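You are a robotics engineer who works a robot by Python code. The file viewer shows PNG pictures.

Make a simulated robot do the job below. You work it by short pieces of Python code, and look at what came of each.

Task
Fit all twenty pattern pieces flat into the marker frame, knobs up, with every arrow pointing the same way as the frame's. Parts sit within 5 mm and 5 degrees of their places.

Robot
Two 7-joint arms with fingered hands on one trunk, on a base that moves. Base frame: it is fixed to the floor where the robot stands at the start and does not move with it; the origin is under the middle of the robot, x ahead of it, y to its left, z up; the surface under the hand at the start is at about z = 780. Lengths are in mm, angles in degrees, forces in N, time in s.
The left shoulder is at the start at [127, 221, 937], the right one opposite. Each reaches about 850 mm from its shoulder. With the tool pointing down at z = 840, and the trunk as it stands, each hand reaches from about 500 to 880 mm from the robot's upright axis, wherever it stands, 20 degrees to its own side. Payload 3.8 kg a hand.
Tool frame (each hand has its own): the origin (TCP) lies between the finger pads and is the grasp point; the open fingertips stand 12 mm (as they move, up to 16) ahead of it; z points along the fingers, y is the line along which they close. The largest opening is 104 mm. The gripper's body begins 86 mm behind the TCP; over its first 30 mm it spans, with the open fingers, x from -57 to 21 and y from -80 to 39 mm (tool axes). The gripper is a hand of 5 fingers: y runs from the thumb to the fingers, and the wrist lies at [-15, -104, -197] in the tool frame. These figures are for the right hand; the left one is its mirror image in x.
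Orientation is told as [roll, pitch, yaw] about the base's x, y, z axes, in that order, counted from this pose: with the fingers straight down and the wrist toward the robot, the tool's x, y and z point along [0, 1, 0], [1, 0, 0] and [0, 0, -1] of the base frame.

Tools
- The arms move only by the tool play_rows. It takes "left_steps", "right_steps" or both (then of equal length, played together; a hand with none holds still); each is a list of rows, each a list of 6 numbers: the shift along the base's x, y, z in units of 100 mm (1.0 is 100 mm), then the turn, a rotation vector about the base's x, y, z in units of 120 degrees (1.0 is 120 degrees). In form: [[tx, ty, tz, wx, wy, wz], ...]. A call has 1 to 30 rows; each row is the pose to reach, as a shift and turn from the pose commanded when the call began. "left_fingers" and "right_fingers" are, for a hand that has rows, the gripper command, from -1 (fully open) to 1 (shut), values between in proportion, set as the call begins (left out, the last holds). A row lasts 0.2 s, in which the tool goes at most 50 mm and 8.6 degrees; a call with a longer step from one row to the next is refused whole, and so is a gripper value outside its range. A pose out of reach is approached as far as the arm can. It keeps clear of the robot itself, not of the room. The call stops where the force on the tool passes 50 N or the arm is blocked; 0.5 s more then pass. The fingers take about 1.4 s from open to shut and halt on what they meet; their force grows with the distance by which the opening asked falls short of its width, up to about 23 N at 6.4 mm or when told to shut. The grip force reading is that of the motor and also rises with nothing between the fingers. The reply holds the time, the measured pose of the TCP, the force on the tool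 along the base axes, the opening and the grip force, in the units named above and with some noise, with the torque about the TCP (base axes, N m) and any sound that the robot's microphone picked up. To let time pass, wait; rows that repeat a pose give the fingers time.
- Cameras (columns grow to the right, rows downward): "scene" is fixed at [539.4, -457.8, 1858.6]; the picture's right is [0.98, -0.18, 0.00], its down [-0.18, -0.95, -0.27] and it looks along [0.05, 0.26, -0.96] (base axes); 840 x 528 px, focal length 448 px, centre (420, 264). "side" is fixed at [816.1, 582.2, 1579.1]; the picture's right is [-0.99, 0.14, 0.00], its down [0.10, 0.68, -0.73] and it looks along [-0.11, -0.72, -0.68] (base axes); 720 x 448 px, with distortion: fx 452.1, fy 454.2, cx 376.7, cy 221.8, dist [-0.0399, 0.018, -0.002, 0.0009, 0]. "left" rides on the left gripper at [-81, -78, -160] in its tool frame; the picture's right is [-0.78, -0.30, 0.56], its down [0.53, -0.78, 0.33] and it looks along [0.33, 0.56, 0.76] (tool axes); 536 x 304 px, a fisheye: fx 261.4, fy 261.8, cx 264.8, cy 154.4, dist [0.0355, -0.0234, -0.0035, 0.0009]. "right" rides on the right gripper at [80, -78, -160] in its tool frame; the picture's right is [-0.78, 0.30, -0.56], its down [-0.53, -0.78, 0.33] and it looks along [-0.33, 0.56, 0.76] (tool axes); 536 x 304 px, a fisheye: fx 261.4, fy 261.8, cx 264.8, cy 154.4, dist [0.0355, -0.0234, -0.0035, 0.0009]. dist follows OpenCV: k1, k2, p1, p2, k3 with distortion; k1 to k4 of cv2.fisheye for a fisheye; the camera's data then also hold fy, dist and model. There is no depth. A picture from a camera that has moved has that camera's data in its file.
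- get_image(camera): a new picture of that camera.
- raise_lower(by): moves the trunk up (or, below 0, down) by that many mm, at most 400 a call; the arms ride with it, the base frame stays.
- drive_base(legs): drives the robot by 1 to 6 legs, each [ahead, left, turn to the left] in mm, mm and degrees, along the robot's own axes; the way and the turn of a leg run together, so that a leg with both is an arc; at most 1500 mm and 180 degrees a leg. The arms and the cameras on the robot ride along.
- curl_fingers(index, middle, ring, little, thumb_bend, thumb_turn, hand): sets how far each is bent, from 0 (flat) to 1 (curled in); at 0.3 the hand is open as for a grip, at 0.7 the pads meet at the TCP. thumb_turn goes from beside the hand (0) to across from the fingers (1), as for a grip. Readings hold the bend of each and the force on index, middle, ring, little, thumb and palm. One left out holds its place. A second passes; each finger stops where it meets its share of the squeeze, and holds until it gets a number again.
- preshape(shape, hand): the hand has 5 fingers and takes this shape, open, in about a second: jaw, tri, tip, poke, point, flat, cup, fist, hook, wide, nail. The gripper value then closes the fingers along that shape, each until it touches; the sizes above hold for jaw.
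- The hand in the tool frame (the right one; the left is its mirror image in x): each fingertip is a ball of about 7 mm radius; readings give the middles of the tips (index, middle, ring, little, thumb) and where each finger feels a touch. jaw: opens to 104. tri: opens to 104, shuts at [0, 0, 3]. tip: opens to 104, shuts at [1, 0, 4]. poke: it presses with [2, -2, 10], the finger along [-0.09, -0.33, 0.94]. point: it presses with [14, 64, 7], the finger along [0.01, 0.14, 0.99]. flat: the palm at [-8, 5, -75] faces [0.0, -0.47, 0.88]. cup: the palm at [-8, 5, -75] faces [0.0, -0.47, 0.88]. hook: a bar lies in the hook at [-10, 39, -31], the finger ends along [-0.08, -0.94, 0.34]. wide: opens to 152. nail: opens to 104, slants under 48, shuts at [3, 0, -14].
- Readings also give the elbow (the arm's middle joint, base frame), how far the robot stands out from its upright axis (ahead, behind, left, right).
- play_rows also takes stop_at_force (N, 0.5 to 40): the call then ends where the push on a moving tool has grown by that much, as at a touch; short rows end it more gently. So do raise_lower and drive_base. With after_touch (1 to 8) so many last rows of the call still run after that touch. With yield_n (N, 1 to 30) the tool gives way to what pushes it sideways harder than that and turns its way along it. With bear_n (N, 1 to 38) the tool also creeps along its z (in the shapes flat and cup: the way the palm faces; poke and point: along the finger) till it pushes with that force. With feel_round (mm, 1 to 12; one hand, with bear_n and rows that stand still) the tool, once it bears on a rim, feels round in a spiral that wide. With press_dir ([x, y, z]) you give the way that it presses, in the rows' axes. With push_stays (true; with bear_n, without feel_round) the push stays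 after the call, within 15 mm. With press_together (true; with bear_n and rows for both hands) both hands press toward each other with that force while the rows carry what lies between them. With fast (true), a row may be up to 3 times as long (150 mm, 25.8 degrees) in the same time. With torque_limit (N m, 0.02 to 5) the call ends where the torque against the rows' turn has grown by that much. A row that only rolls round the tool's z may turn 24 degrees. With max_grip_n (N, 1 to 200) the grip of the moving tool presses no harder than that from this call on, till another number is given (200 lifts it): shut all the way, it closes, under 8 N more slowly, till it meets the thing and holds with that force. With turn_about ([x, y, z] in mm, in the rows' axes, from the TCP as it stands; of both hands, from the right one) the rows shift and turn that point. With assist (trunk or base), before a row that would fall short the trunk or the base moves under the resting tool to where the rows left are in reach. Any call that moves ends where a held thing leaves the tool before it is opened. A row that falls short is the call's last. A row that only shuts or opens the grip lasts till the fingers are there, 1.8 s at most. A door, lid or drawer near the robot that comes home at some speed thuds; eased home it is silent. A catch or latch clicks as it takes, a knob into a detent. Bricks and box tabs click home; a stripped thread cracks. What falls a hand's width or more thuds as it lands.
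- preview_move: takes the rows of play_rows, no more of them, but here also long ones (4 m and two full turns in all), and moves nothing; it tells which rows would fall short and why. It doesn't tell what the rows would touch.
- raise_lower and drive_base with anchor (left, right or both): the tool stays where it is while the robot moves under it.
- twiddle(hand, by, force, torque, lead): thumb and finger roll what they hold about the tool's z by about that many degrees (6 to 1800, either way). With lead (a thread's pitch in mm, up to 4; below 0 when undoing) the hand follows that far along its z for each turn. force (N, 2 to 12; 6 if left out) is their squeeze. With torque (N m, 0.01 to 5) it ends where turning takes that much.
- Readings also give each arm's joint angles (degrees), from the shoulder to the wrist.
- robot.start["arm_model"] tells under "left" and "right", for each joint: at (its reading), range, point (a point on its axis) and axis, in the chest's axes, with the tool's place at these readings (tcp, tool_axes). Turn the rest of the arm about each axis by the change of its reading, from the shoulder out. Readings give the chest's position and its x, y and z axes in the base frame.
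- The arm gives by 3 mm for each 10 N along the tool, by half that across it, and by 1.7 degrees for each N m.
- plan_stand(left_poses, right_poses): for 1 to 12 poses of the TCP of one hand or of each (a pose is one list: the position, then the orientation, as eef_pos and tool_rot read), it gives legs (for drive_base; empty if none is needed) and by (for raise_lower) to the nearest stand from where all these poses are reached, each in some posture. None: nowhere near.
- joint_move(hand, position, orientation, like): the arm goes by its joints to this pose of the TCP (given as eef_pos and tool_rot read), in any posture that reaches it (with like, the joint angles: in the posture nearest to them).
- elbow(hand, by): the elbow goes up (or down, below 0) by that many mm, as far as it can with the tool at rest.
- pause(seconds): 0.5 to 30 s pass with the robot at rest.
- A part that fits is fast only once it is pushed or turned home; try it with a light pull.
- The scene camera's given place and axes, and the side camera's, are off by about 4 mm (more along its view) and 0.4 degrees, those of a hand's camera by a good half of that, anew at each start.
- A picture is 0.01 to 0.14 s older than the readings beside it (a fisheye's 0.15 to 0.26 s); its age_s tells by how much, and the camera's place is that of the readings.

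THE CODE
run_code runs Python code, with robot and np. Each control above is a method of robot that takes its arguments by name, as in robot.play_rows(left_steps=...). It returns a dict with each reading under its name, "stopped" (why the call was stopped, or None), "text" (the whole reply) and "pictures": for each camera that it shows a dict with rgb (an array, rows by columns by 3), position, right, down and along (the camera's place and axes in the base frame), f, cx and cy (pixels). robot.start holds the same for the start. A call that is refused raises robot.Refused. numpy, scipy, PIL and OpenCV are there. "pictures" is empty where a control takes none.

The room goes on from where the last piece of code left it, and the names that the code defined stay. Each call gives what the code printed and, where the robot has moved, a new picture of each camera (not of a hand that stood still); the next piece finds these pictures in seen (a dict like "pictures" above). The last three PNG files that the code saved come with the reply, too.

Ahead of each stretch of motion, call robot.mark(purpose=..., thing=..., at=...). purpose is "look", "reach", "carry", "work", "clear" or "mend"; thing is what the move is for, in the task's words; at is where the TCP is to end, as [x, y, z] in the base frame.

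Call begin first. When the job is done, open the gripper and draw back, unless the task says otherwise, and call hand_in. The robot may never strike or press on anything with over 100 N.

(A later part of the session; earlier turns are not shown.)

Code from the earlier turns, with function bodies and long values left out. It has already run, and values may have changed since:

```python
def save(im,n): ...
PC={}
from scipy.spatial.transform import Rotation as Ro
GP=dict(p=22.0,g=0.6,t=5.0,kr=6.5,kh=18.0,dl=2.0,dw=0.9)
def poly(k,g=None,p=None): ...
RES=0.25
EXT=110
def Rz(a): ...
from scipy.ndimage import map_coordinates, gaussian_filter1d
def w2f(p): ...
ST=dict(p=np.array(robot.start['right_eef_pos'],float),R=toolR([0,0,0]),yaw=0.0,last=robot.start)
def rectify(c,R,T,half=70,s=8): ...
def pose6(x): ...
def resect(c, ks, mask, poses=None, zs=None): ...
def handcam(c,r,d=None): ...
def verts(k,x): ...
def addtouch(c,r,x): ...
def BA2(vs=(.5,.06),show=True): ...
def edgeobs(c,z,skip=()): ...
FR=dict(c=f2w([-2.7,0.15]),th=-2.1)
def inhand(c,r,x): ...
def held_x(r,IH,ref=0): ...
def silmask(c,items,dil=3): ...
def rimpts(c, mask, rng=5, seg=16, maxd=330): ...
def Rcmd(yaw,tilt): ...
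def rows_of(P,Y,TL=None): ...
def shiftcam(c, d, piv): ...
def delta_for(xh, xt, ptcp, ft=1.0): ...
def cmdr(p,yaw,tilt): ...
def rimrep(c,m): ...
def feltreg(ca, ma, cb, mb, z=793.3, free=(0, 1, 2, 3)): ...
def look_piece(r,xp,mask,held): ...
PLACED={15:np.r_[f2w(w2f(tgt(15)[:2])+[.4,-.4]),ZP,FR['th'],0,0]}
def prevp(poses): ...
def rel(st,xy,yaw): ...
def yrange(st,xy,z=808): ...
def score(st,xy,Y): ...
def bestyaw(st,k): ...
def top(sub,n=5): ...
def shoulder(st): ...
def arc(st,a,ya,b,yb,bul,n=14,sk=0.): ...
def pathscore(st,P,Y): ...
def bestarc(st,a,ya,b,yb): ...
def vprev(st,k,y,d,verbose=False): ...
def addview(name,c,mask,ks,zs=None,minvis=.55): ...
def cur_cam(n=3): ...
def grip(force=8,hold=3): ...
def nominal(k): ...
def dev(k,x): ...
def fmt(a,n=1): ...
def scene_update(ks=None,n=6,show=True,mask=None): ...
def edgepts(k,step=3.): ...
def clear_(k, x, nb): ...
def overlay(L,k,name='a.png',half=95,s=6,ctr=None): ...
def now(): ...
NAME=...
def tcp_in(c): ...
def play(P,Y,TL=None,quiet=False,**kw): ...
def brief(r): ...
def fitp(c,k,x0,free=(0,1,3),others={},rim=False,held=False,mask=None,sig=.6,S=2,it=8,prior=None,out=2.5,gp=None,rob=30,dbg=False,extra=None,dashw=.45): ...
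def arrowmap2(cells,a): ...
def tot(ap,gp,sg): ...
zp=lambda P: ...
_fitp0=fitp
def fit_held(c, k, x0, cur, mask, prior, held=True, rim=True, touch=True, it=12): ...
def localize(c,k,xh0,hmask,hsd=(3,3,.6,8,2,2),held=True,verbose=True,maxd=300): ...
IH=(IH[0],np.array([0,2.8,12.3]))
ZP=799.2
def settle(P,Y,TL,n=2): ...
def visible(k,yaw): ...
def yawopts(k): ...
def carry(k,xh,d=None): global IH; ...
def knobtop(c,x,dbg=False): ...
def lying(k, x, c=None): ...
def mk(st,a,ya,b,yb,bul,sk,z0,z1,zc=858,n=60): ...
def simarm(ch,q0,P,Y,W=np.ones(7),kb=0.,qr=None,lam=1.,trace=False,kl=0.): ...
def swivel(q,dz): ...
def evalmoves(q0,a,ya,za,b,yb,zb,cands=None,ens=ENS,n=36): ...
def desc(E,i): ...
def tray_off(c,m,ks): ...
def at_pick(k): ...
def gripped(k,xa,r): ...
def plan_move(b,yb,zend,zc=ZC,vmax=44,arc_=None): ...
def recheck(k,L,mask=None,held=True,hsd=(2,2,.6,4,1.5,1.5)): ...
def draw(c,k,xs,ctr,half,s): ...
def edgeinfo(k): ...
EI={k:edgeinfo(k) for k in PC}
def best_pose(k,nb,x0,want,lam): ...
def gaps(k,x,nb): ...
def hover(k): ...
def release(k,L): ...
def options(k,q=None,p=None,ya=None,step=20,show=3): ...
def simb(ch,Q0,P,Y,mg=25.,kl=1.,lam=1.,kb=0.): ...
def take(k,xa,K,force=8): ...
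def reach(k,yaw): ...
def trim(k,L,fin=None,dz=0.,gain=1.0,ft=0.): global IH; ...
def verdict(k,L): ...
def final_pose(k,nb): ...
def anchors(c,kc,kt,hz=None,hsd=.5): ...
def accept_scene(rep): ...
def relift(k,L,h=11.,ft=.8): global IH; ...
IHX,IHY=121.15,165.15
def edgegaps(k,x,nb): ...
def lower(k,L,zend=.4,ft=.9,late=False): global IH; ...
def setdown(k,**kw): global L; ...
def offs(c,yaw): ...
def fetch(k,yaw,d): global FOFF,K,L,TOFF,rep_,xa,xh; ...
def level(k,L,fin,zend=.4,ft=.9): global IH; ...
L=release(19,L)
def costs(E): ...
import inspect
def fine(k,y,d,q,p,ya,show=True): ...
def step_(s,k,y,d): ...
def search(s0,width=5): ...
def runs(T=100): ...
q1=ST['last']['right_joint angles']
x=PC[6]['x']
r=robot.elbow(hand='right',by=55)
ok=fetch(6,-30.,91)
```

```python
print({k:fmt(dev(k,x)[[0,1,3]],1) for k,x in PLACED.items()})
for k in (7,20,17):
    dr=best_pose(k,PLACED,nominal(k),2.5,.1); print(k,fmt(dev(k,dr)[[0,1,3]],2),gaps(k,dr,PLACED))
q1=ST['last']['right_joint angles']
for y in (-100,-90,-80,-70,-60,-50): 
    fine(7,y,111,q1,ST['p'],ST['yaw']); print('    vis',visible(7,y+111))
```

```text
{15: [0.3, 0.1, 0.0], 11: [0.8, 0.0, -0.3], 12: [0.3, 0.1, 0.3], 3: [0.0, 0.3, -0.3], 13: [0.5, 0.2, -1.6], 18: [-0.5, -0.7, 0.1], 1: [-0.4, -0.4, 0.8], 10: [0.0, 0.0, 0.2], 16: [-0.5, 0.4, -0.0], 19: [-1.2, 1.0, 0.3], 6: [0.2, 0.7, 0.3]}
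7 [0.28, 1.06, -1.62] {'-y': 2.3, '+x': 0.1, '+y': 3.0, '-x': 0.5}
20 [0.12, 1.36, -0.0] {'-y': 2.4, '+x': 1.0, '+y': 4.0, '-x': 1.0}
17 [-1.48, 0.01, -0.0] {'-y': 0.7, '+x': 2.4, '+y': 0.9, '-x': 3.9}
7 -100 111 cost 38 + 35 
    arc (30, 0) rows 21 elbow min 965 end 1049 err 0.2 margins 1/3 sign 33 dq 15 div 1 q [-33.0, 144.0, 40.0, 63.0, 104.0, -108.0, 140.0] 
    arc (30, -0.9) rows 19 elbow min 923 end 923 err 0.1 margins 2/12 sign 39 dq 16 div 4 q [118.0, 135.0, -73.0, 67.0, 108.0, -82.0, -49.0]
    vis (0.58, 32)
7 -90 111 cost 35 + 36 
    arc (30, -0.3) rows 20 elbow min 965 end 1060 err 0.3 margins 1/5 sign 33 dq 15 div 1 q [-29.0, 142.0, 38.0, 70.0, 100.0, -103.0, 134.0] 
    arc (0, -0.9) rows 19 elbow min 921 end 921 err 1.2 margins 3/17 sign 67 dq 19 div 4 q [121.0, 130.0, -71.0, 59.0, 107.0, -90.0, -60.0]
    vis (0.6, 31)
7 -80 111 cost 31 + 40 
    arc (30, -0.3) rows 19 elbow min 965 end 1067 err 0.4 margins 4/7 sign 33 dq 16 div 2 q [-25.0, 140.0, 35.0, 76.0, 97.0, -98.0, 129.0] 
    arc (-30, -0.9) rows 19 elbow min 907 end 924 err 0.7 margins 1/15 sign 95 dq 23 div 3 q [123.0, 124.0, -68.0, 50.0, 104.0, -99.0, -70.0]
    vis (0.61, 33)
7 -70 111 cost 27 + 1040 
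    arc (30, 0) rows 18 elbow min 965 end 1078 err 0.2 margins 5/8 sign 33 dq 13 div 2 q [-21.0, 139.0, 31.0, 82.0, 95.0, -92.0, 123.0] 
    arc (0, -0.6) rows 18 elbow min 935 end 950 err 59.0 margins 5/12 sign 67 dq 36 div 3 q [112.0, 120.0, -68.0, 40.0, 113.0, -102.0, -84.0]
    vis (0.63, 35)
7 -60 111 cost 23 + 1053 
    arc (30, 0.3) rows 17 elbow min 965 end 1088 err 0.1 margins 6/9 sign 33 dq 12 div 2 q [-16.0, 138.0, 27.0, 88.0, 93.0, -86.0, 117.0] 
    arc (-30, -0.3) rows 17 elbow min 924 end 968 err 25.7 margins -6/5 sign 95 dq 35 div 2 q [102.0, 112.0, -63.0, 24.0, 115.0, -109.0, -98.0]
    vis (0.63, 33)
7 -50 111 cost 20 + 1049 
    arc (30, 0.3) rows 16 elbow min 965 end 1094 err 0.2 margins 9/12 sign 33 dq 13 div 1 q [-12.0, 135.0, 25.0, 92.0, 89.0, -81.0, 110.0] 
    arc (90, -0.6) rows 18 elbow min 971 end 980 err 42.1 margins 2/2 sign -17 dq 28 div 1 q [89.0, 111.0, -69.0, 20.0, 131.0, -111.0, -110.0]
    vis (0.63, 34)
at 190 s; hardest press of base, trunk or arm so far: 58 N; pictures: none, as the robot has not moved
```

```python
ok=fetch(7,-90.,111); print(ok)
```

```text
 plan 36 arc (0, 0) rows 20 elbow min 964 end 1061 err 0.1 margins 0/3 sign 58 dq 10 div 4 q [-29.0, 142.0, 37.0, 70.0, 101.0, -103.0, 134.0]
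 rows 23 ok
t 195.4 stop None read-cmd [-1.0, -2.6, -0.4] F [-0.1, 0.5, 0.6] w 25.4 ff [0.0, 0.0, 0.0] q [-26.0, 143.0, 34.0, 70.0, 103.0, -102.0, 134.0] elz 1064.1 []
 tray {4: [-1.1, 0.9, 0.6, 0.2], 8: [-0.8, 0.8, 0.2, 0.1], 14: [-0.5, 0.6, 0.1, 0.2]} 
 piece [-0.75, 0.61, 0.21, -0.06] knob in tool [-1.05, 0.44, 14.89]
scene: {15: [-0.1, -0.1, -0.0, 9], 11: [0.5, -0.1, -0.3, 9], 12: [0.2, -0.1, 0.3, 10], 3: [-0.2, 0.1, -0.2, 9], 13: [0.4, 0.1, -1.7, 7], 18: [-0.7, -1.0, 0.2, 8], 1: [-0.7, -0.7, 0.8, 10], 10: [0.0, 0.0, 0.3, 8], 16: [-0.7, 0.4, -0.1, 10], 19: [-1.5, 0.8, 0.1, 10], 6: [0.3, 1.3, 0.2, 9]}
 off by [-1.0, 1.0, -0.4]
 gripped, moved by [0.37, -1.14, -0.4, -0.07, 0.08, 0.06] in tool [-0.7, 1.6, 15.3] anch [0.6, -2.6] ff [2.5, 4.1, 6.9] F [-0.19, 0.18, 0.2] t 197.1
 plan 36 arc (30, -0.9) rows 18 elbow min 929 end 929 err 1.4 margins 2/15 sign 40 dq 19 div 7 q [117.0, 132.0, -72.0, 61.0, 111.0, -88.0, -58.0]
 rows 22 ok
t 202.1 stop None read-cmd [-1.7, -3.4, -0.3] F [0.3, 0.0, -0.8] w 2.2 ff [4.3, 6.0, 7.9] q [114.0, 132.0, -72.0, 60.0, 113.0, -87.0, -59.0] elz 944.7 []
 view corr [0.49, -0.68, -0.2, -0.2, -0.1, 0.15] sd [0.13, 0.14, 0.15, 0.06] cost 6.3 rim {'+y': 17, 'o+x': 13, '-x': 5, 'o+y': 18, '+x': 3}
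 nb {12: [0.4, 0.0, 0.3, 'dz', -0.6], 13: [0.6, 0.0, -1.6, 'dz', -0.8], 18: [-0.7, -0.8, 0.3, 'dz', 0.0], 10: [-0.1, 0.0, 0.3, 'dz', -0.9], 6: [0.3, 1.1, 0.2, 'dz', -0.9]}
 held dev [1.85, 0.54, 13.39, -2.55, 0.64, 0.43] sd [0.41, 0.39, 0.62, 0.74, 1.22, 1.29] rms 9.3 anch [-0.6, -1.5] in tool [-0.7, 2.7, 15.7]
 raw [1.87, 0.44, 13.25, -2.22, 1.56, 0.44]
True
at 202 s; hardest press of base, trunk or arm so far: 58 N; pictures: scene, right, side, a.png
```

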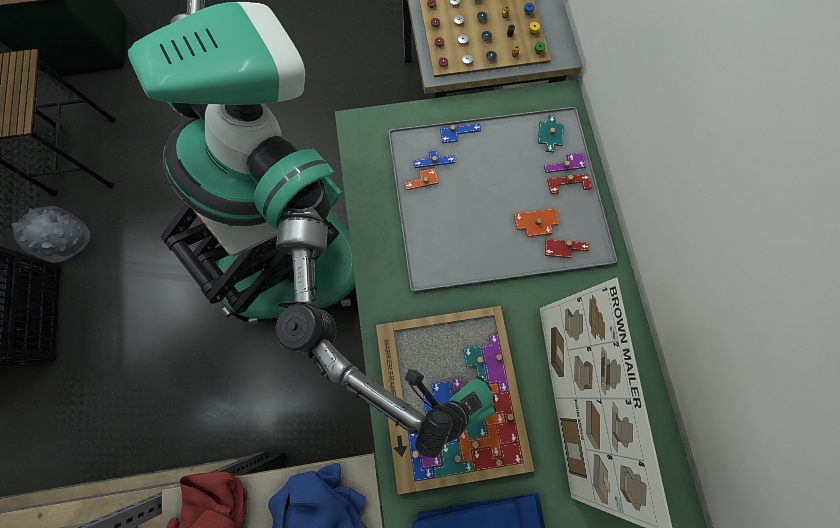

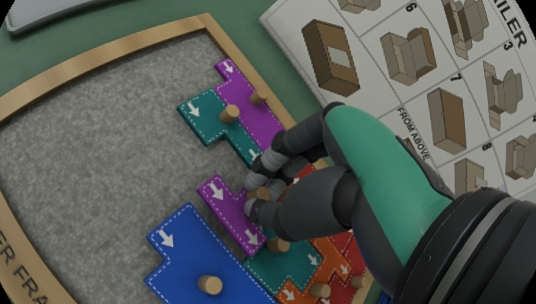

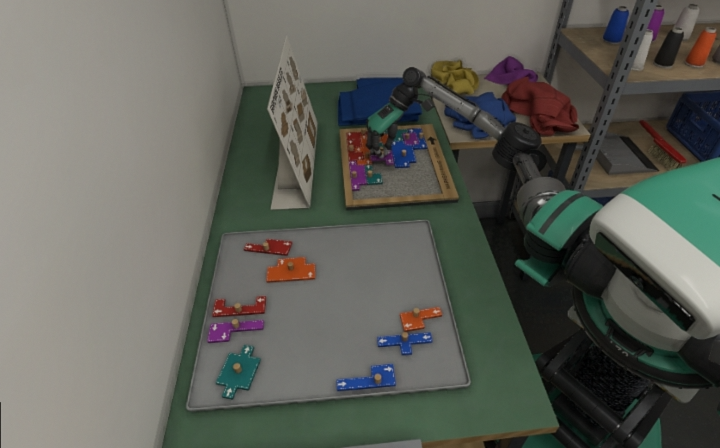

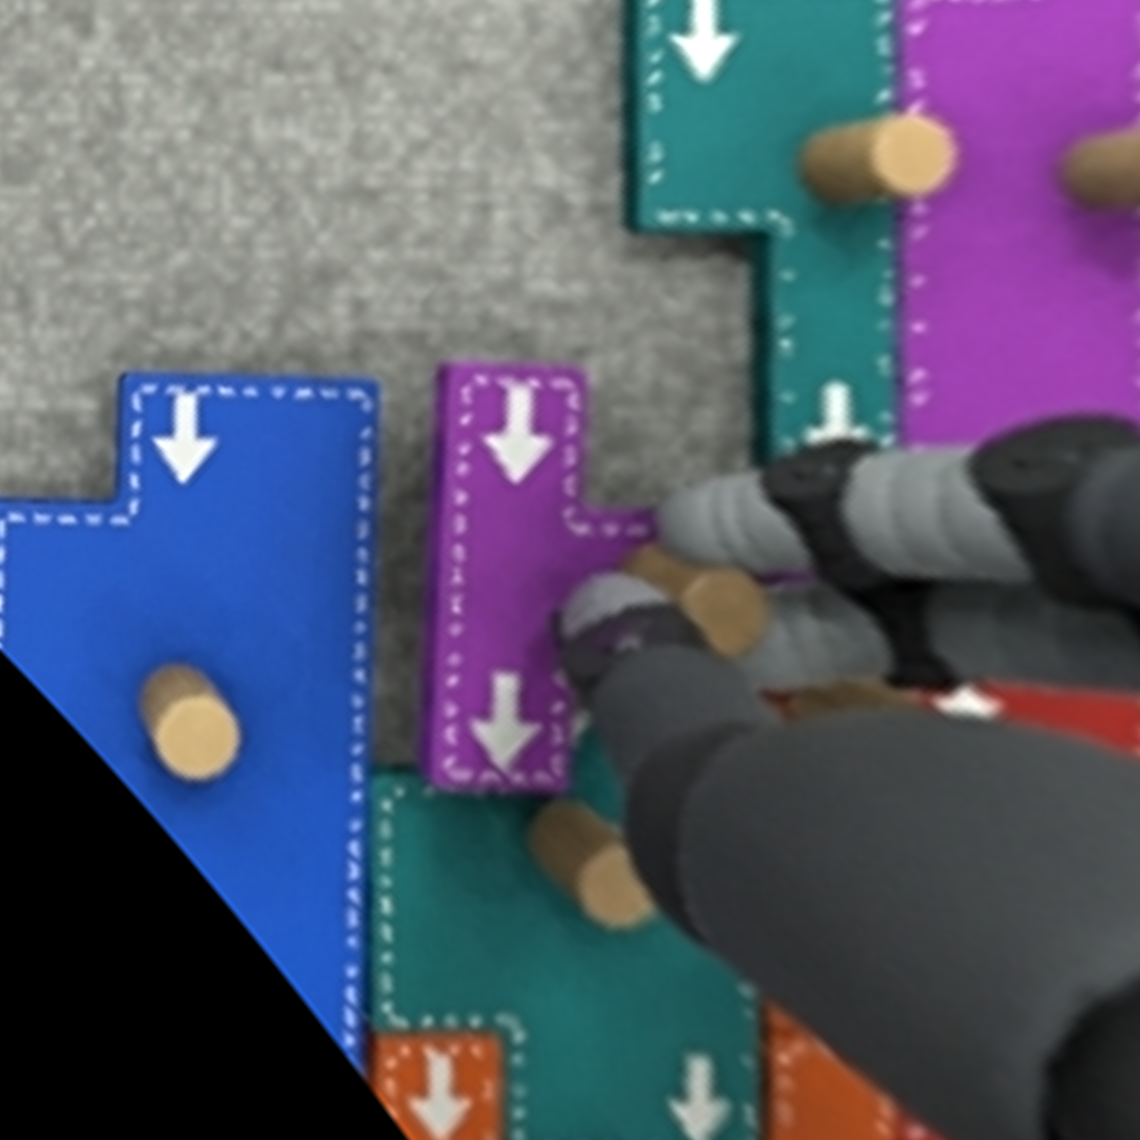

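```python
def fromdev(k,d):
    t=nominal(k).copy(); t[:2]+=Rz(FR['th'])[:2,:2]@np.array(d[:2],float); t[2]=ZP+d[2]; t[3]+=d[3]; t[4:]=d[4:6]; return t
def delta6(xh,xt,ptcp):
    dR=Ro.from_matrix(pose6(xt)[0]@pose6(xh)[0].T); dp=np.array(xt[:3])+dR.apply(ptcp-xh[:3])-ptcp
    dyaw=(xt[3]-xh[3]+180)%360-180; R=dR*Rcmd(ST['yaw'],ST['tilt']); n=R.apply([0,0,1.]); tl=np.degrees(np.cross([0,0,1.],n)[:2])
    return ST['p']+dp,ST['yaw']+dyaw,tl
def clash(k,x,nb):
    # least gap to each neighbour, over the part of the underside that is below the tops
    P,ix=EI[k]; R,T=pose6(x); Q=np.c_[P,np.full(len(P),-7.)]@R.T+T; low=Q[:,2]<ZP+.3; out={}
    if not low.any(): return 'above by %.1f'%(Q[:,2].min()-ZP)
    U=w2f(Q[low,:2]); out['rim']=np.minimum(IHX-np.abs(U[:,0]),IHY-np.abs(U[:,1])).min()
    for j,xo in nb.items():
        if j==k: continue
        V=(Q[low,:2]-xo[:2])@Rz(xo[3])[:2,:2]; out[j]=(GP['g']-map_coordinates(PC[j]['sdf'],((V[:,::-1]+EXT)/RES).T,order=1,cval=-50)).min()
    return 'deep %.1f'%(ZP-Q[:,2].min()),{j:round(float(v),1) for j,v in out.items() if v<4}
def via(k,L,ways,go=True,force=2.0,n=2):
    global IH
    xh=L['xh']; Rt,pt=tcp_in(L['c']); R,T=pose6(xh); IH=(Rt.T@R,Rt.T@(T-pt)); P=[];Y=[];TL=[]
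    for w in ways:
        xt=fromdev(k,w); p,y,tl=delta6(xh,xt,pt); P.append(p);Y.append(y);TL.append(tl); print('  ',w,clash(k,xt,L['cur']))
    P,Y,TL=settle(np.array(P),np.array(Y),np.array(TL),n); tx=robot.preview_move(right_steps=rows_of(P,Y,TL))['text']; print(tx[:200])
    if go and tx.startswith('every row'): return play(P,Y,TL,stop_at_force=force)
print(fmt(dev(7,fromdev(7,(1,2,3,4,5,6))),2))
W=[(1.8,.8,12.4,-1.8,-1.3,-1.0),(1.8,1.,11.1,-1.,-3.5,-2.8),(1.8,1.,9.8,-.5,-5,-4),(1.2,1.,8.8,-.2,-5,-4),(-.2,1.,8.5,0,-5,-4),(-1.4,1.,8.5,0,-5,-4)]
via(7,L,W,go=False)
```

```text
[1.0, 2.0, 3.0, 4.0, 5.0, 6.0]
   (1.8, 0.8, 12.4, -1.8, -1.3, -1.0) above by 4.1
   (1.8, 1.0, 11.1, -1.0, -3.5, -2.8) above by 0.6
   (1.8, 1.0, 9.8, -0.5, -5, -4) ('deep 2.2', {13: 2.1})
   (1.2, 1.0, 8.8, -0.2, -5, -4) ('deep 3.2', {13: 1.4})
   (-0.2, 1.0, 8.5, 0, -5, -4) ('deep 3.5', {13: -0.1})
   (-1.4, 1.0, 8.5, 0, -5, -4) ('deep 3.5', {13: -1.3})
every row is in reach
right fingertips at the last pose, as now bent (base frame): [[644.0, -477.0, 818.0], [652.0, -493.0, 820.0], [638.0, -508.0, 890.0], [642.0, -518.0, 896.0], [631.0, -492.0, 820.
at 202 s; hardest press of base, trunk or arm so far: 58 N; pictures: scene, side
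```

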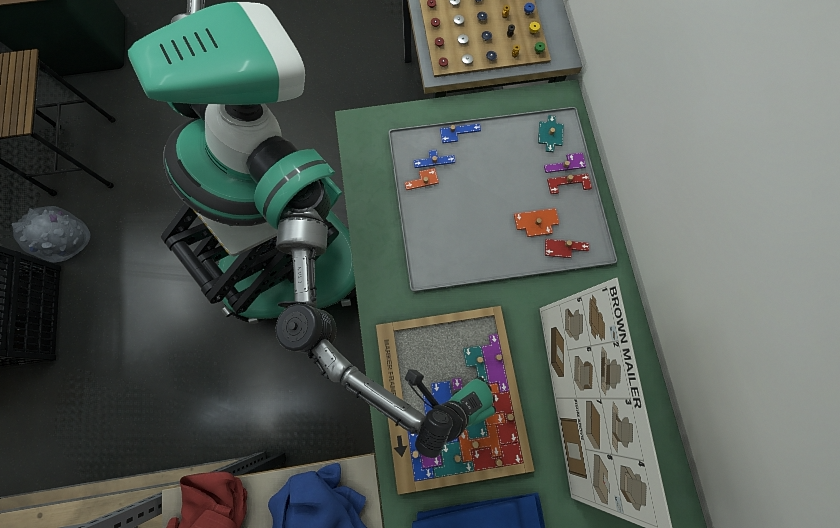

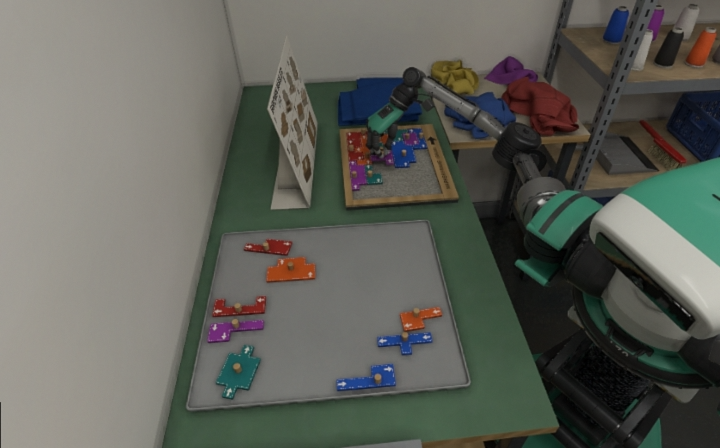

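```python
W[-1]=(-1.6,1.,8.5,0,-5,-4)
r=via(7,L,W); L=recheck(7,L); overlay(L,7,half=70,s=8); print(clash(7,L['xh'],L['cur']))
```

```text
(1.8, 0.8, 12.4, -1.8, -1.3, -1.0) above by 4.1
   (1.8, 1.0, 11.1, -1.0, -3.5, -2.8) above by 0.6
   (1.8, 1.0, 9.8, -0.5, -5, -4) ('deep 2.2', {13: 2.1})
   (1.2, 1.0, 8.8, -0.2, -5, -4) ('deep 3.2', {13: 1.4})
   (-0.2, 1.0, 8.5, 0, -5, -4) ('deep 3.5', {13: -0.1})
   (-1.6, 1.0, 8.5, 0, -5, -4) ('deep 3.5', {13: -1.5})
every row is in reach
right fingertips at the last pose, as now bent (base frame): [[644.0, -477.0, 818.0], [652.0, -493.0, 820.0], [638.0, -508.0, 890.0], [642.0, -518.0, 896.0], [631.0, -492.0, 820.
t 204.2 stop None read-cmd [-0.9, -1.3, -0.8] F [-0.3, -0.6, -0.7] w 0.8 ff [6.1, 7.4, 8.4] q [118.0, 138.0, -74.0, 69.0, 112.0, -82.0, -62.0] elz 929.3 []
 view corr [0.15, -0.52, -0.37, -0.22, 0.18, 0.07] sd [0.13, 0.15, 0.13, 0.06] cost 10.2 rim {'+y': 17, 'o+x': 12, '-x': 5, 'o+y': 18, '+x': 3}
 nb {12: [0.4, -0.1, 0.3, 'dz', -0.4], 13: [0.5, -0.0, -1.7, 'dz', -0.3], 18: [-0.7, -0.8, 0.3, 'dz', 0.1], 10: [-0.3, 0.0, 0.3, 'dz', -0.1], 6: [0.3, 1.3, 0.3, 'dz', -1.0]}
 held dev [0.6, 1.36, 9.47, -0.6, -5.29, -4.47] sd [0.34, 0.29, 0.48, 0.52, 0.97, 0.98] rms 5.7 anch [-0.4, 0.9, -1.1, 0.6] in tool [-1.7, 5.2, 14.7]
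 gaps {'-y': 3.1, '+x': -0.1, '+y': 2.8, '-x': 0.3}
('deep 3.0', {13: 1.1})
at 204 s; hardest press of base, trunk or arm so far: 58 N; pictures: scene, right, side, a.png
```

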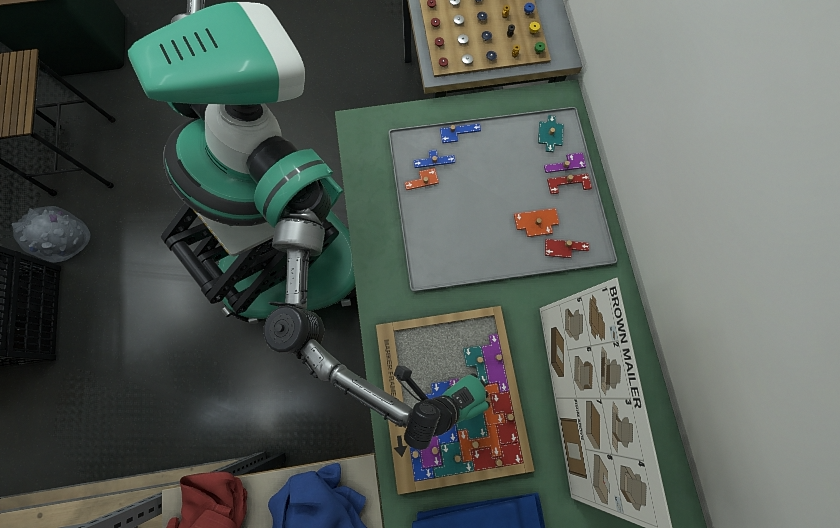

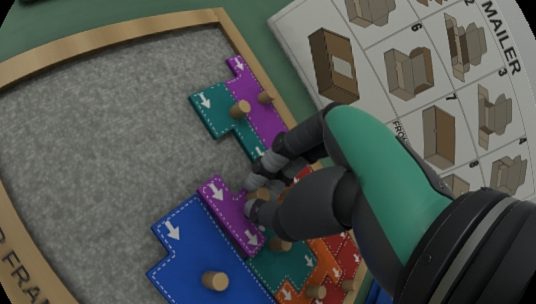

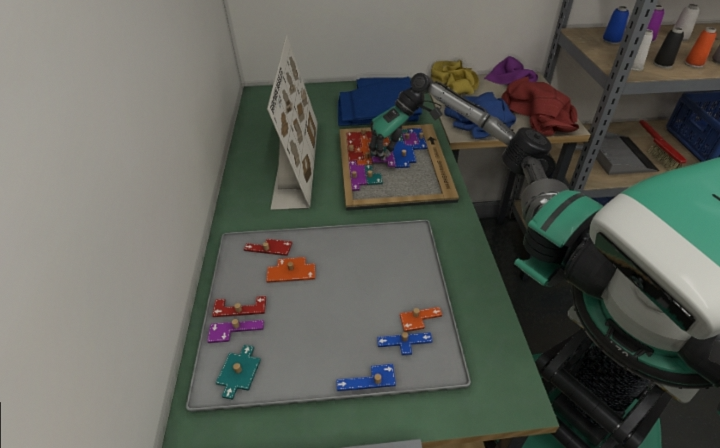

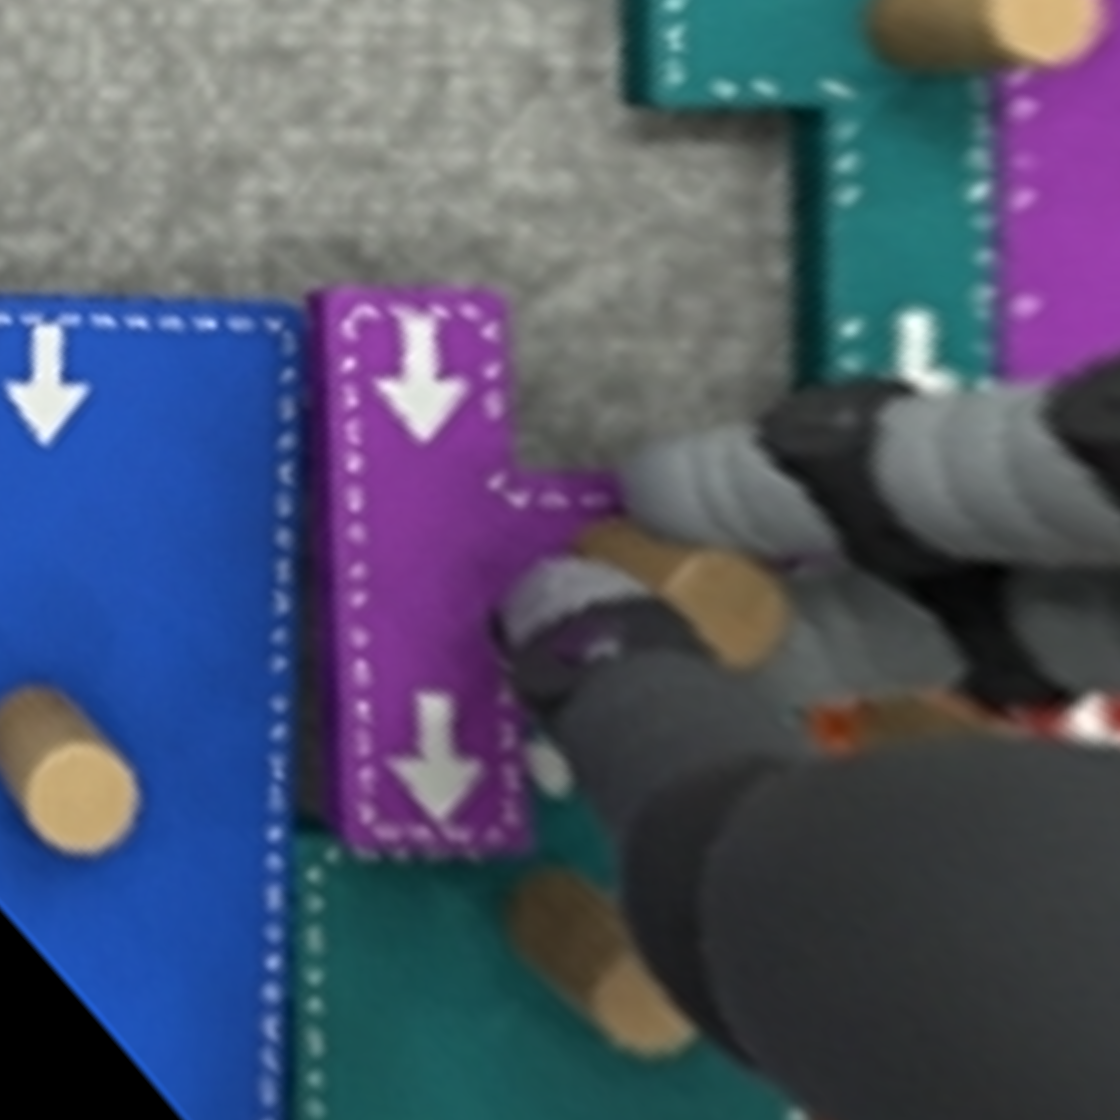

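```python
r=via(7,L,[(-.6,1.2,8.9,-.3,-5.2,-4.3),(-1.6,1.1,8.6,0,-5.2,-4.2)]); L=recheck(7,L); overlay(L,7,half=70,s=8); print(clash(7,L['xh'],L['cur']))
print(r['text'])
```

```text
(-0.6, 1.2, 8.9, -0.3, -5.2, -4.3) ('deep 3.4', {13: -0.3})
   (-1.6, 1.1, 8.6, 0, -5.2, -4.2) ('deep 3.7', {13: -1.5})
every row is in reach
right fingertips at the last pose, as now bent (base frame): [[641.0, -479.0, 817.0], [650.0, -494.0, 818.0], [636.0, -508.0, 889.0], [640.0, -519.0, 896.0], [629.0, -493.0, 819.
t 205.2 stop None read-cmd [-1.7, -1.4, 0.7] F [0.6, 0.2, 0.0] w 0.8 ff [6.0, 7.2, 8.4] q [119.0, 138.0, -74.0, 69.0, 112.0, -82.0, -63.0] elz 930.3 []
 view corr [0.49, -0.39, 0.13, -0.31, 0.17, -0.2] sd [0.13, 0.16, 0.14, 0.07] cost 11.8 rim {'+y': 17, 'o+x': 12, '-x': 5, 'o+y': 19, '+x': 3}
 nb {12: [0.4, -0.1, 0.3, 'dz', -0.7], 13: [0.6, -0.1, -1.6, 'dz', -0.2], 18: [-0.6, -0.8, 0.3, 'dz', 0.0], 10: [-0.2, 0.0, 0.3, 'dz', -0.5], 6: [0.3, 1.2, 0.2, 'dz', -0.9]}
 held dev [-1.38, 1.29, 9.6, -0.12, -5.32, -5.5] sd [0.33, 0.28, 0.49, 0.51, 0.99, 0.99] rms 5.7 anch [-0.4, 0.8] in tool [-1.7, 5.1, 14.2]
 gaps {'-y': 2.6, '+x': 1.9, '+y': 2.4, '-x': -1.9}
('deep 3.4', {13: -1.0})
time_s: 205.2
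left_eef_pos: [463.4, 520.6, 1002.8]
left_tool_rot: [0.1, 0.1, 30.3]
left_contact_force: [-0.1, 0.3, 0.5]
left_mean force: [0.27, 0.36, -0.11]
left_ft_torque: [-0.01, -0.03, 0.01]
left_gripper_width: 103.9
left_gripper_force: 0.0
left_shape: jaw
left_bend: [0.3, 0.3, 0.3, 0.3, 0.3, 0.97]
left_finger forces: [0.0, 0.1, 0.0, 0.0, 0.0, 0.0]
left_fingertips: [[-5.9, 58.0, 3.2], [11.0, 59.2, 3.5], [27.2, 59.8, 0.1], [43.1, 57.4, -18.7], [0.1, -58.9, 2.1]]
left_joint angles: [123.6, 53.4, -46.1, 119.5, 85.0, -115.7, 58.7]
left_elbow: [192.7, 654.1, 984.4]
right_eef_pos: [635.2, -488.8, 823.2]
right_tool_rot: [-6.7, -1.9, 22.8]
right_contact_force: [0.6, 0.2, 0.0]
right_mean force: [0.41, 0.34, -0.17]
right_ft_torque: [0.0, 0.0, 0.05]
right_gripper_width: 0.8
right_gripper_force: 7.9
right_shape: tri
right_bend: [0.68, 0.67, 1.0, 1.0, 0.7, 1.0]
right_finger forces: [6.0, 7.2, 0.1, 0.1, 8.4, 0.1]
right_fingertips: [[8.4, 8.0, 3.9], [-9.7, 11.3, 5.6], [-25.0, -4.8, -64.6], [-36.2, -5.6, -69.4], [0.1, -7.7, 3.0]]
right_touch: [[4.2, 7.2, 3.7], [-5.0, 8.2, 5.3], -, -, [0.0, -3.3, 3.5]]
right_joint angles: [118.6, 137.9, -73.7, 69.1, 111.9, -82.3, -62.6]
right_elbow: [303.9, -296.7, 930.3]
right joints allow a turn about the tool's z of: [230.0, -50.0]
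trunk travel left (down, up): [-48.0, 409.0]
robot x, y, heading: [150.6, 114.5, 30.6]
stands out: [554.0, 369.0, 520.0, 822.0]
chest position: [226.8, 160.9, 950.9]
chest axes: [[0.7835, 0.4578, -0.4201], [-0.5044, 0.8635, 0.0001], [0.3628, 0.2118, 0.9075]]
hardest press of base, trunk or arm so far: 58 N
stops so far: 1
at 205 s; hardest press of base, trunk or arm so far: 58 N; pictures: scene, side, a.png
```

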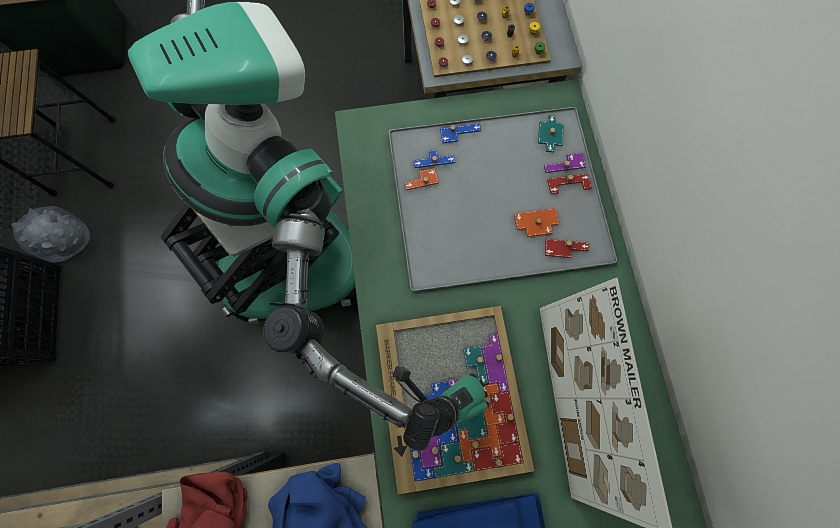

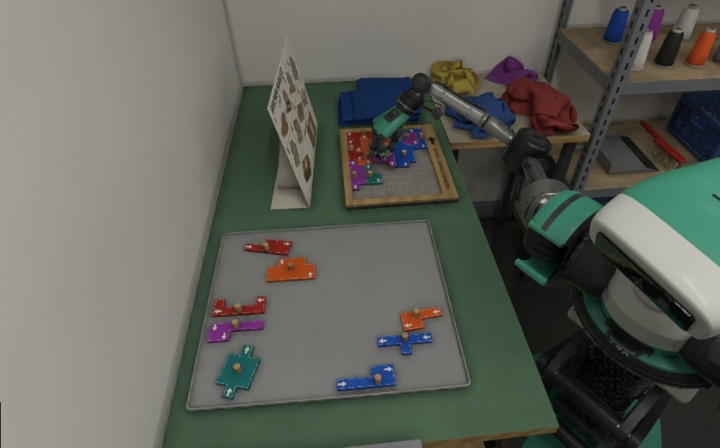

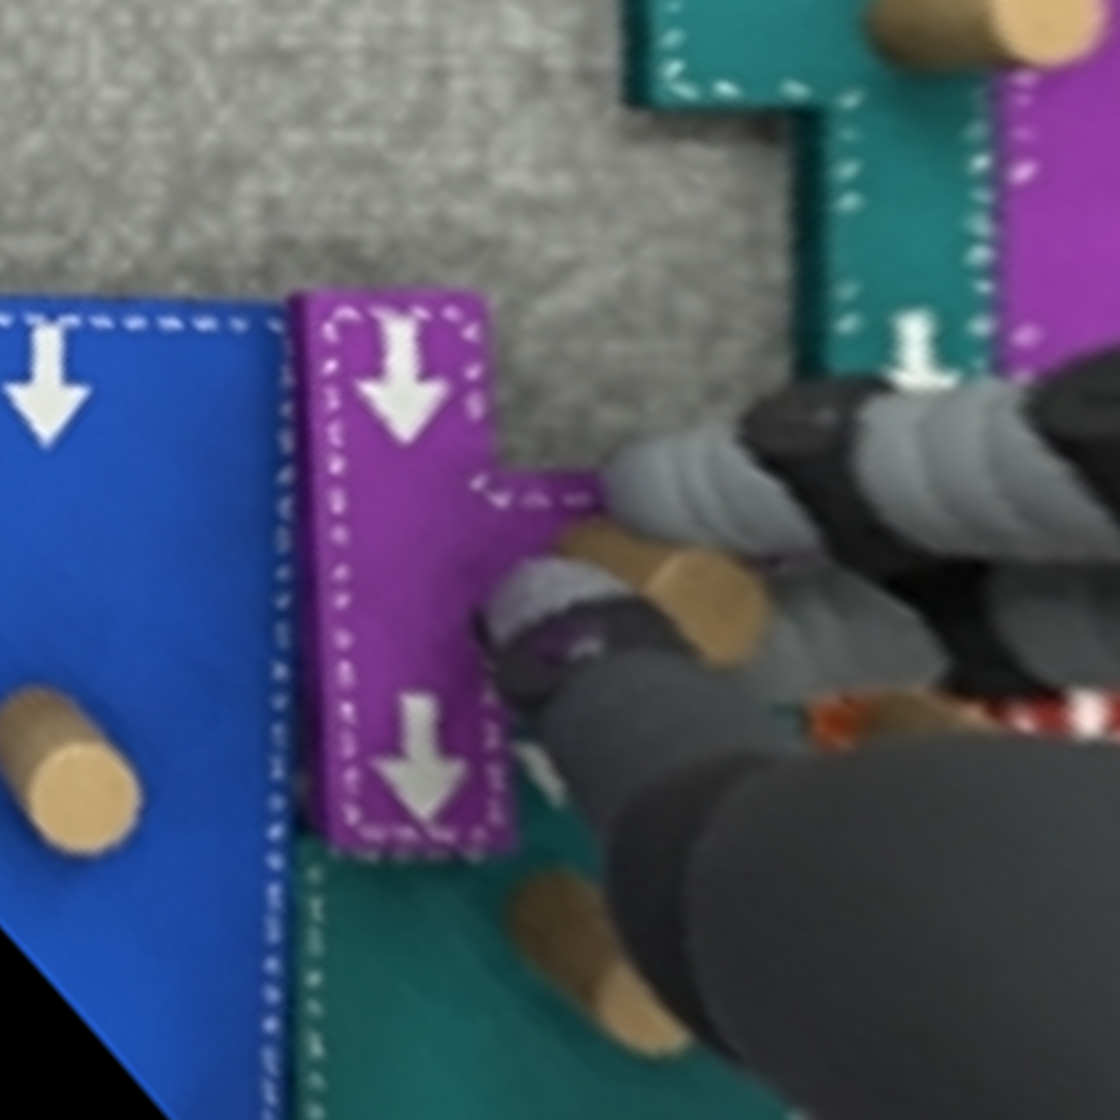

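```python
import cv2
def wire(L,k,half=50,s=11,name='b.png',ctr=None,xh=None,js=None):
    c=L['c']; ctr=nominal(k)[:2] if ctr is None else ctr; Rf=Rz(FR['th'])
    im=np.ascontiguousarray(np.clip(rectify(c,Rf,np.r_[ctr,ZP],half,s)*1.8,0,255)).astype(np.uint8); im0=im.copy()
    C=np.array(c['position'])
    def px(Q):
        t=(ZP-C[2])/(Q[:,2]-C[2]); W_=C+(Q-C)*t[:,None]; U=(W_[:,:2]-ctr)@Rf[:2,:2]; return np.c_[(U[:,0]+half)*s-.5,(half-U[:,1])*s-.5]
    xh=L['xh'] if xh is None else xh
    for j,x,zs in [(k,xh,(0,-7))]+[(j,x,(0,)) for j,x in L['cur'].items() if j!=k]:
        R,T=pose6(x)
        for z in zs:
            Q=np.c_[poly(j),np.full(len(poly(j)),z)]@R.T+T
            cv2.polylines(im,[np.round(px(Q)*16).astype(np.int32)],True,(255,255,0) if j==k and z==0 else (0,255,0) if j==k else (255,60,60),1,cv2.LINE_AA,4)
    save(np.hstack([im0,im]),name)
wire(L,7,half=42,s=10,ctr=nominal(7)[:2]+[-15,0])
print(fmt(L['c']['position'],1),fmt(dev(7,L['oh']['raw']),2))
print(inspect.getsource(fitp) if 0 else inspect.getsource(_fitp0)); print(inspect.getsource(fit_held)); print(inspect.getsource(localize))
```

```text
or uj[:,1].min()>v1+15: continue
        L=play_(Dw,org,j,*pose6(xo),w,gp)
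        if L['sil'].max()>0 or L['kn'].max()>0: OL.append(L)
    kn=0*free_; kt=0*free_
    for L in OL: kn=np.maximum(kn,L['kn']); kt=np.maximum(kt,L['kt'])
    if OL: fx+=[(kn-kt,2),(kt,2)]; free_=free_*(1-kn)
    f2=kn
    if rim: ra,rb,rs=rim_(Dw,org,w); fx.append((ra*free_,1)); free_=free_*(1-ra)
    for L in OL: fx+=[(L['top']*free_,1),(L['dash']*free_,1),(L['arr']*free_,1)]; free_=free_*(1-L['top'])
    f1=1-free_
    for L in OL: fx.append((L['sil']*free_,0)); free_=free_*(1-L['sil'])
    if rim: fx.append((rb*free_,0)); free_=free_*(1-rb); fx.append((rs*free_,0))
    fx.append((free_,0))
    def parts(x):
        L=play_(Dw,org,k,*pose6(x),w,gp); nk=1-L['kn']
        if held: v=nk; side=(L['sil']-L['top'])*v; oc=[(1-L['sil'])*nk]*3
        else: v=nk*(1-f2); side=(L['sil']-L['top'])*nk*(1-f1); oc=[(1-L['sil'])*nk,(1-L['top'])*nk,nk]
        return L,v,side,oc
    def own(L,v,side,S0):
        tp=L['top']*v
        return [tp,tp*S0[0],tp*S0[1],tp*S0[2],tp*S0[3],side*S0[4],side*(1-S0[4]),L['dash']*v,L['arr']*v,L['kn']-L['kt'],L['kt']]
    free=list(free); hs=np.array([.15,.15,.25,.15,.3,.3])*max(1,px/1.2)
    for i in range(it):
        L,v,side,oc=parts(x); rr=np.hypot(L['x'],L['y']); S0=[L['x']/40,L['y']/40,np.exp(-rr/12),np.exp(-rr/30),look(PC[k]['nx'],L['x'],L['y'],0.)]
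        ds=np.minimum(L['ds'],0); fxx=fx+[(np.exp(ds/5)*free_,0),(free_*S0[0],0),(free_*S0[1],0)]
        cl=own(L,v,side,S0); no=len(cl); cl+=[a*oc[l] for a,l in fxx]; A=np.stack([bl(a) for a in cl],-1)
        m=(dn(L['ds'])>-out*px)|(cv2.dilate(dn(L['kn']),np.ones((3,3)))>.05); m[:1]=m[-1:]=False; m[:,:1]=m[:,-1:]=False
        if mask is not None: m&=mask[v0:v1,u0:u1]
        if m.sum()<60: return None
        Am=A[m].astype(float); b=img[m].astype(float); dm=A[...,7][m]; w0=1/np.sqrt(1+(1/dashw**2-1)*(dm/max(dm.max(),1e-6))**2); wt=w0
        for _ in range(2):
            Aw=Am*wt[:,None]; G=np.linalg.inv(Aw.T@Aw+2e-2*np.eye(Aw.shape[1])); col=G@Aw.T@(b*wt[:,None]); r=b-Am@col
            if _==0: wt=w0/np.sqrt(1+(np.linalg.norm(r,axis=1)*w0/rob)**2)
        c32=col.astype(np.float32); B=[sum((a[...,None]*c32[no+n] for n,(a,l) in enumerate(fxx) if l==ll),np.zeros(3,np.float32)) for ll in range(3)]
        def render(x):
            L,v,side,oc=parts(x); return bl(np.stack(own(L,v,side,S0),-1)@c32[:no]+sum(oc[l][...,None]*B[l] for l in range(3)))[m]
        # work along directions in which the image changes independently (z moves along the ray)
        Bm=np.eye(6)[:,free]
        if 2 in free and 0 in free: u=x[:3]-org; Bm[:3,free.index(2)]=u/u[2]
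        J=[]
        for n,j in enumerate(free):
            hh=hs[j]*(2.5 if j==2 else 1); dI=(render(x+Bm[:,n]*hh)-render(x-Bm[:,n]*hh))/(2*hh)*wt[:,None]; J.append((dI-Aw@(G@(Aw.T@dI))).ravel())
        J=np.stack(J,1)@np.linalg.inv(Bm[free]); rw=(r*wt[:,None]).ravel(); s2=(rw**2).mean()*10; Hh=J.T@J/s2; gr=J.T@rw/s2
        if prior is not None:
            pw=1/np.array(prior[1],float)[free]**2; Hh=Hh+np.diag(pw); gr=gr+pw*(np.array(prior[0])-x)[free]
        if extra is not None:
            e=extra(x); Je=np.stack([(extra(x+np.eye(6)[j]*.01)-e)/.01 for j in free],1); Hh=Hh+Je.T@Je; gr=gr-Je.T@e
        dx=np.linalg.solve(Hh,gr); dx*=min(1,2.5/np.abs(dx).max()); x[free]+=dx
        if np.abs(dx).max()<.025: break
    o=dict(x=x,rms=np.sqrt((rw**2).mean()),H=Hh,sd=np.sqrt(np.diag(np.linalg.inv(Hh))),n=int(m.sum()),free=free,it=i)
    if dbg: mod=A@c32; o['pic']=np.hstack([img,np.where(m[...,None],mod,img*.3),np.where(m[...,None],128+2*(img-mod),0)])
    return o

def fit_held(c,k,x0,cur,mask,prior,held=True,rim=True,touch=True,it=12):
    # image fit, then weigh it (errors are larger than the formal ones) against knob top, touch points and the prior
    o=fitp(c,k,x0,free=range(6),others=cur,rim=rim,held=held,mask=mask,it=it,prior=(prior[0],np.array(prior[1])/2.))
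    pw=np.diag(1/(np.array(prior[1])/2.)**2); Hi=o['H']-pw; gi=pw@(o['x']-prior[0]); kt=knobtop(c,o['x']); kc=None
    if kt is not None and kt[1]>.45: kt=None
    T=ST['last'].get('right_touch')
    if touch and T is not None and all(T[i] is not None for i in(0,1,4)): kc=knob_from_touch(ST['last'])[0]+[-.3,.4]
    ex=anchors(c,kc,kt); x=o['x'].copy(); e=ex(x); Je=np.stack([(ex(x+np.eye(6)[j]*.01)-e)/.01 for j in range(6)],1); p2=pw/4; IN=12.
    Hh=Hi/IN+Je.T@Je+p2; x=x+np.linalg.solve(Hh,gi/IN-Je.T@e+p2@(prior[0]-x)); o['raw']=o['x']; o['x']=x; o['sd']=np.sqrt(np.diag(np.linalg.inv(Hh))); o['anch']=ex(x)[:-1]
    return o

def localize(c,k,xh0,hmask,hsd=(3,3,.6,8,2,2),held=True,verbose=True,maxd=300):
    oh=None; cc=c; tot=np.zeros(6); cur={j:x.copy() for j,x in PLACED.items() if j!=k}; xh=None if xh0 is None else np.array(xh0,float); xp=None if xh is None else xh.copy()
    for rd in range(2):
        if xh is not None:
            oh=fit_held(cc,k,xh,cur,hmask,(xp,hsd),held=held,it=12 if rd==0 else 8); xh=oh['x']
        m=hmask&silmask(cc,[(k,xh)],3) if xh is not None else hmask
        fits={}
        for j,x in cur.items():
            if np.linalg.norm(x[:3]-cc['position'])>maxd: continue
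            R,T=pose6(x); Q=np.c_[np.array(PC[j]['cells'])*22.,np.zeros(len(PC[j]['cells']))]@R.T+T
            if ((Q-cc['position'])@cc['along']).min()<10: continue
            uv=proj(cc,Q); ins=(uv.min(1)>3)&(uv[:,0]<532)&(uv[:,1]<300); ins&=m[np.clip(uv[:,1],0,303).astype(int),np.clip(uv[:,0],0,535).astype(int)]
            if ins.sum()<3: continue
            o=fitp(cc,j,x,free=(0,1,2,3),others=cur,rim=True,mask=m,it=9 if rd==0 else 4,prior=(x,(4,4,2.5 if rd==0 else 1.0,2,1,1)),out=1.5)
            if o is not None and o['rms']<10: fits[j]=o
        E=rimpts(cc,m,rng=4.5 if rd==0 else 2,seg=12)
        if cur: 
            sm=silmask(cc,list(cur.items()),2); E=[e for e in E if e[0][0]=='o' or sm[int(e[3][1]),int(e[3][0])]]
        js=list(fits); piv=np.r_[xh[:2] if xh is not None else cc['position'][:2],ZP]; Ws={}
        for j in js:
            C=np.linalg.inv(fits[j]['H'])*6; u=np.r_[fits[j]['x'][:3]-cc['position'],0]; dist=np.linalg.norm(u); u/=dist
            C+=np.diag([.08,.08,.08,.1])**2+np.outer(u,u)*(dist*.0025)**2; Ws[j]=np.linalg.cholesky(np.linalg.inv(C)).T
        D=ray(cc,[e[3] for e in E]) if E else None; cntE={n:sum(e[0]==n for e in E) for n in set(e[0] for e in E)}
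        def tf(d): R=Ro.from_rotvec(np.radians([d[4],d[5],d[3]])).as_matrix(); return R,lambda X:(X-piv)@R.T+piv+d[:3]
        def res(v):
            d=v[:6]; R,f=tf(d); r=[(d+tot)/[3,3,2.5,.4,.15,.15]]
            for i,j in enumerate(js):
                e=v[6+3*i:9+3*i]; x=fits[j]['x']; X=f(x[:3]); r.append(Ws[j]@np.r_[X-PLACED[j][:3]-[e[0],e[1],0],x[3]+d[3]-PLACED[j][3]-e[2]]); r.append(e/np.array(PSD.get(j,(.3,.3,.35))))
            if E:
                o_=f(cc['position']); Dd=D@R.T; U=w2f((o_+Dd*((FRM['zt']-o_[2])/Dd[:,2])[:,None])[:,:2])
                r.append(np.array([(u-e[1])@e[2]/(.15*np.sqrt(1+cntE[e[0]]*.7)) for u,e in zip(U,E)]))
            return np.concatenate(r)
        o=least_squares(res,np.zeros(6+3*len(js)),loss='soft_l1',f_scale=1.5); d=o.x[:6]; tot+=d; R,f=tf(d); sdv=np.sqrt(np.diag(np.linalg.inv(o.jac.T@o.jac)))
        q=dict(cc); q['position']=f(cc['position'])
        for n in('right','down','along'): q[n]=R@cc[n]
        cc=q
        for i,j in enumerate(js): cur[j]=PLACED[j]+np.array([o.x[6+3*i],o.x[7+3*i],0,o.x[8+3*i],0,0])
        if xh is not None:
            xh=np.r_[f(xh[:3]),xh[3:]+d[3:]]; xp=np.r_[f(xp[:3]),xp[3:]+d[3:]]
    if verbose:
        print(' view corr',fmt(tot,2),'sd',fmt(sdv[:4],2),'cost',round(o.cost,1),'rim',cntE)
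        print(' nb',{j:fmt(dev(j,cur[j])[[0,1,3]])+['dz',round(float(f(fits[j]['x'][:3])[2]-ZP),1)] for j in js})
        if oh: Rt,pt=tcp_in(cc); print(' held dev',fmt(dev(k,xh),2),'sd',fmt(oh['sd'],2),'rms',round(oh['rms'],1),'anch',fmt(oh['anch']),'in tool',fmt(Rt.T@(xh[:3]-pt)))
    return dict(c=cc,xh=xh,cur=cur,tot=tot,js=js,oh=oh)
at 205 s; hardest press of base, trunk or arm so far: 58 N; pictures: b.png
```

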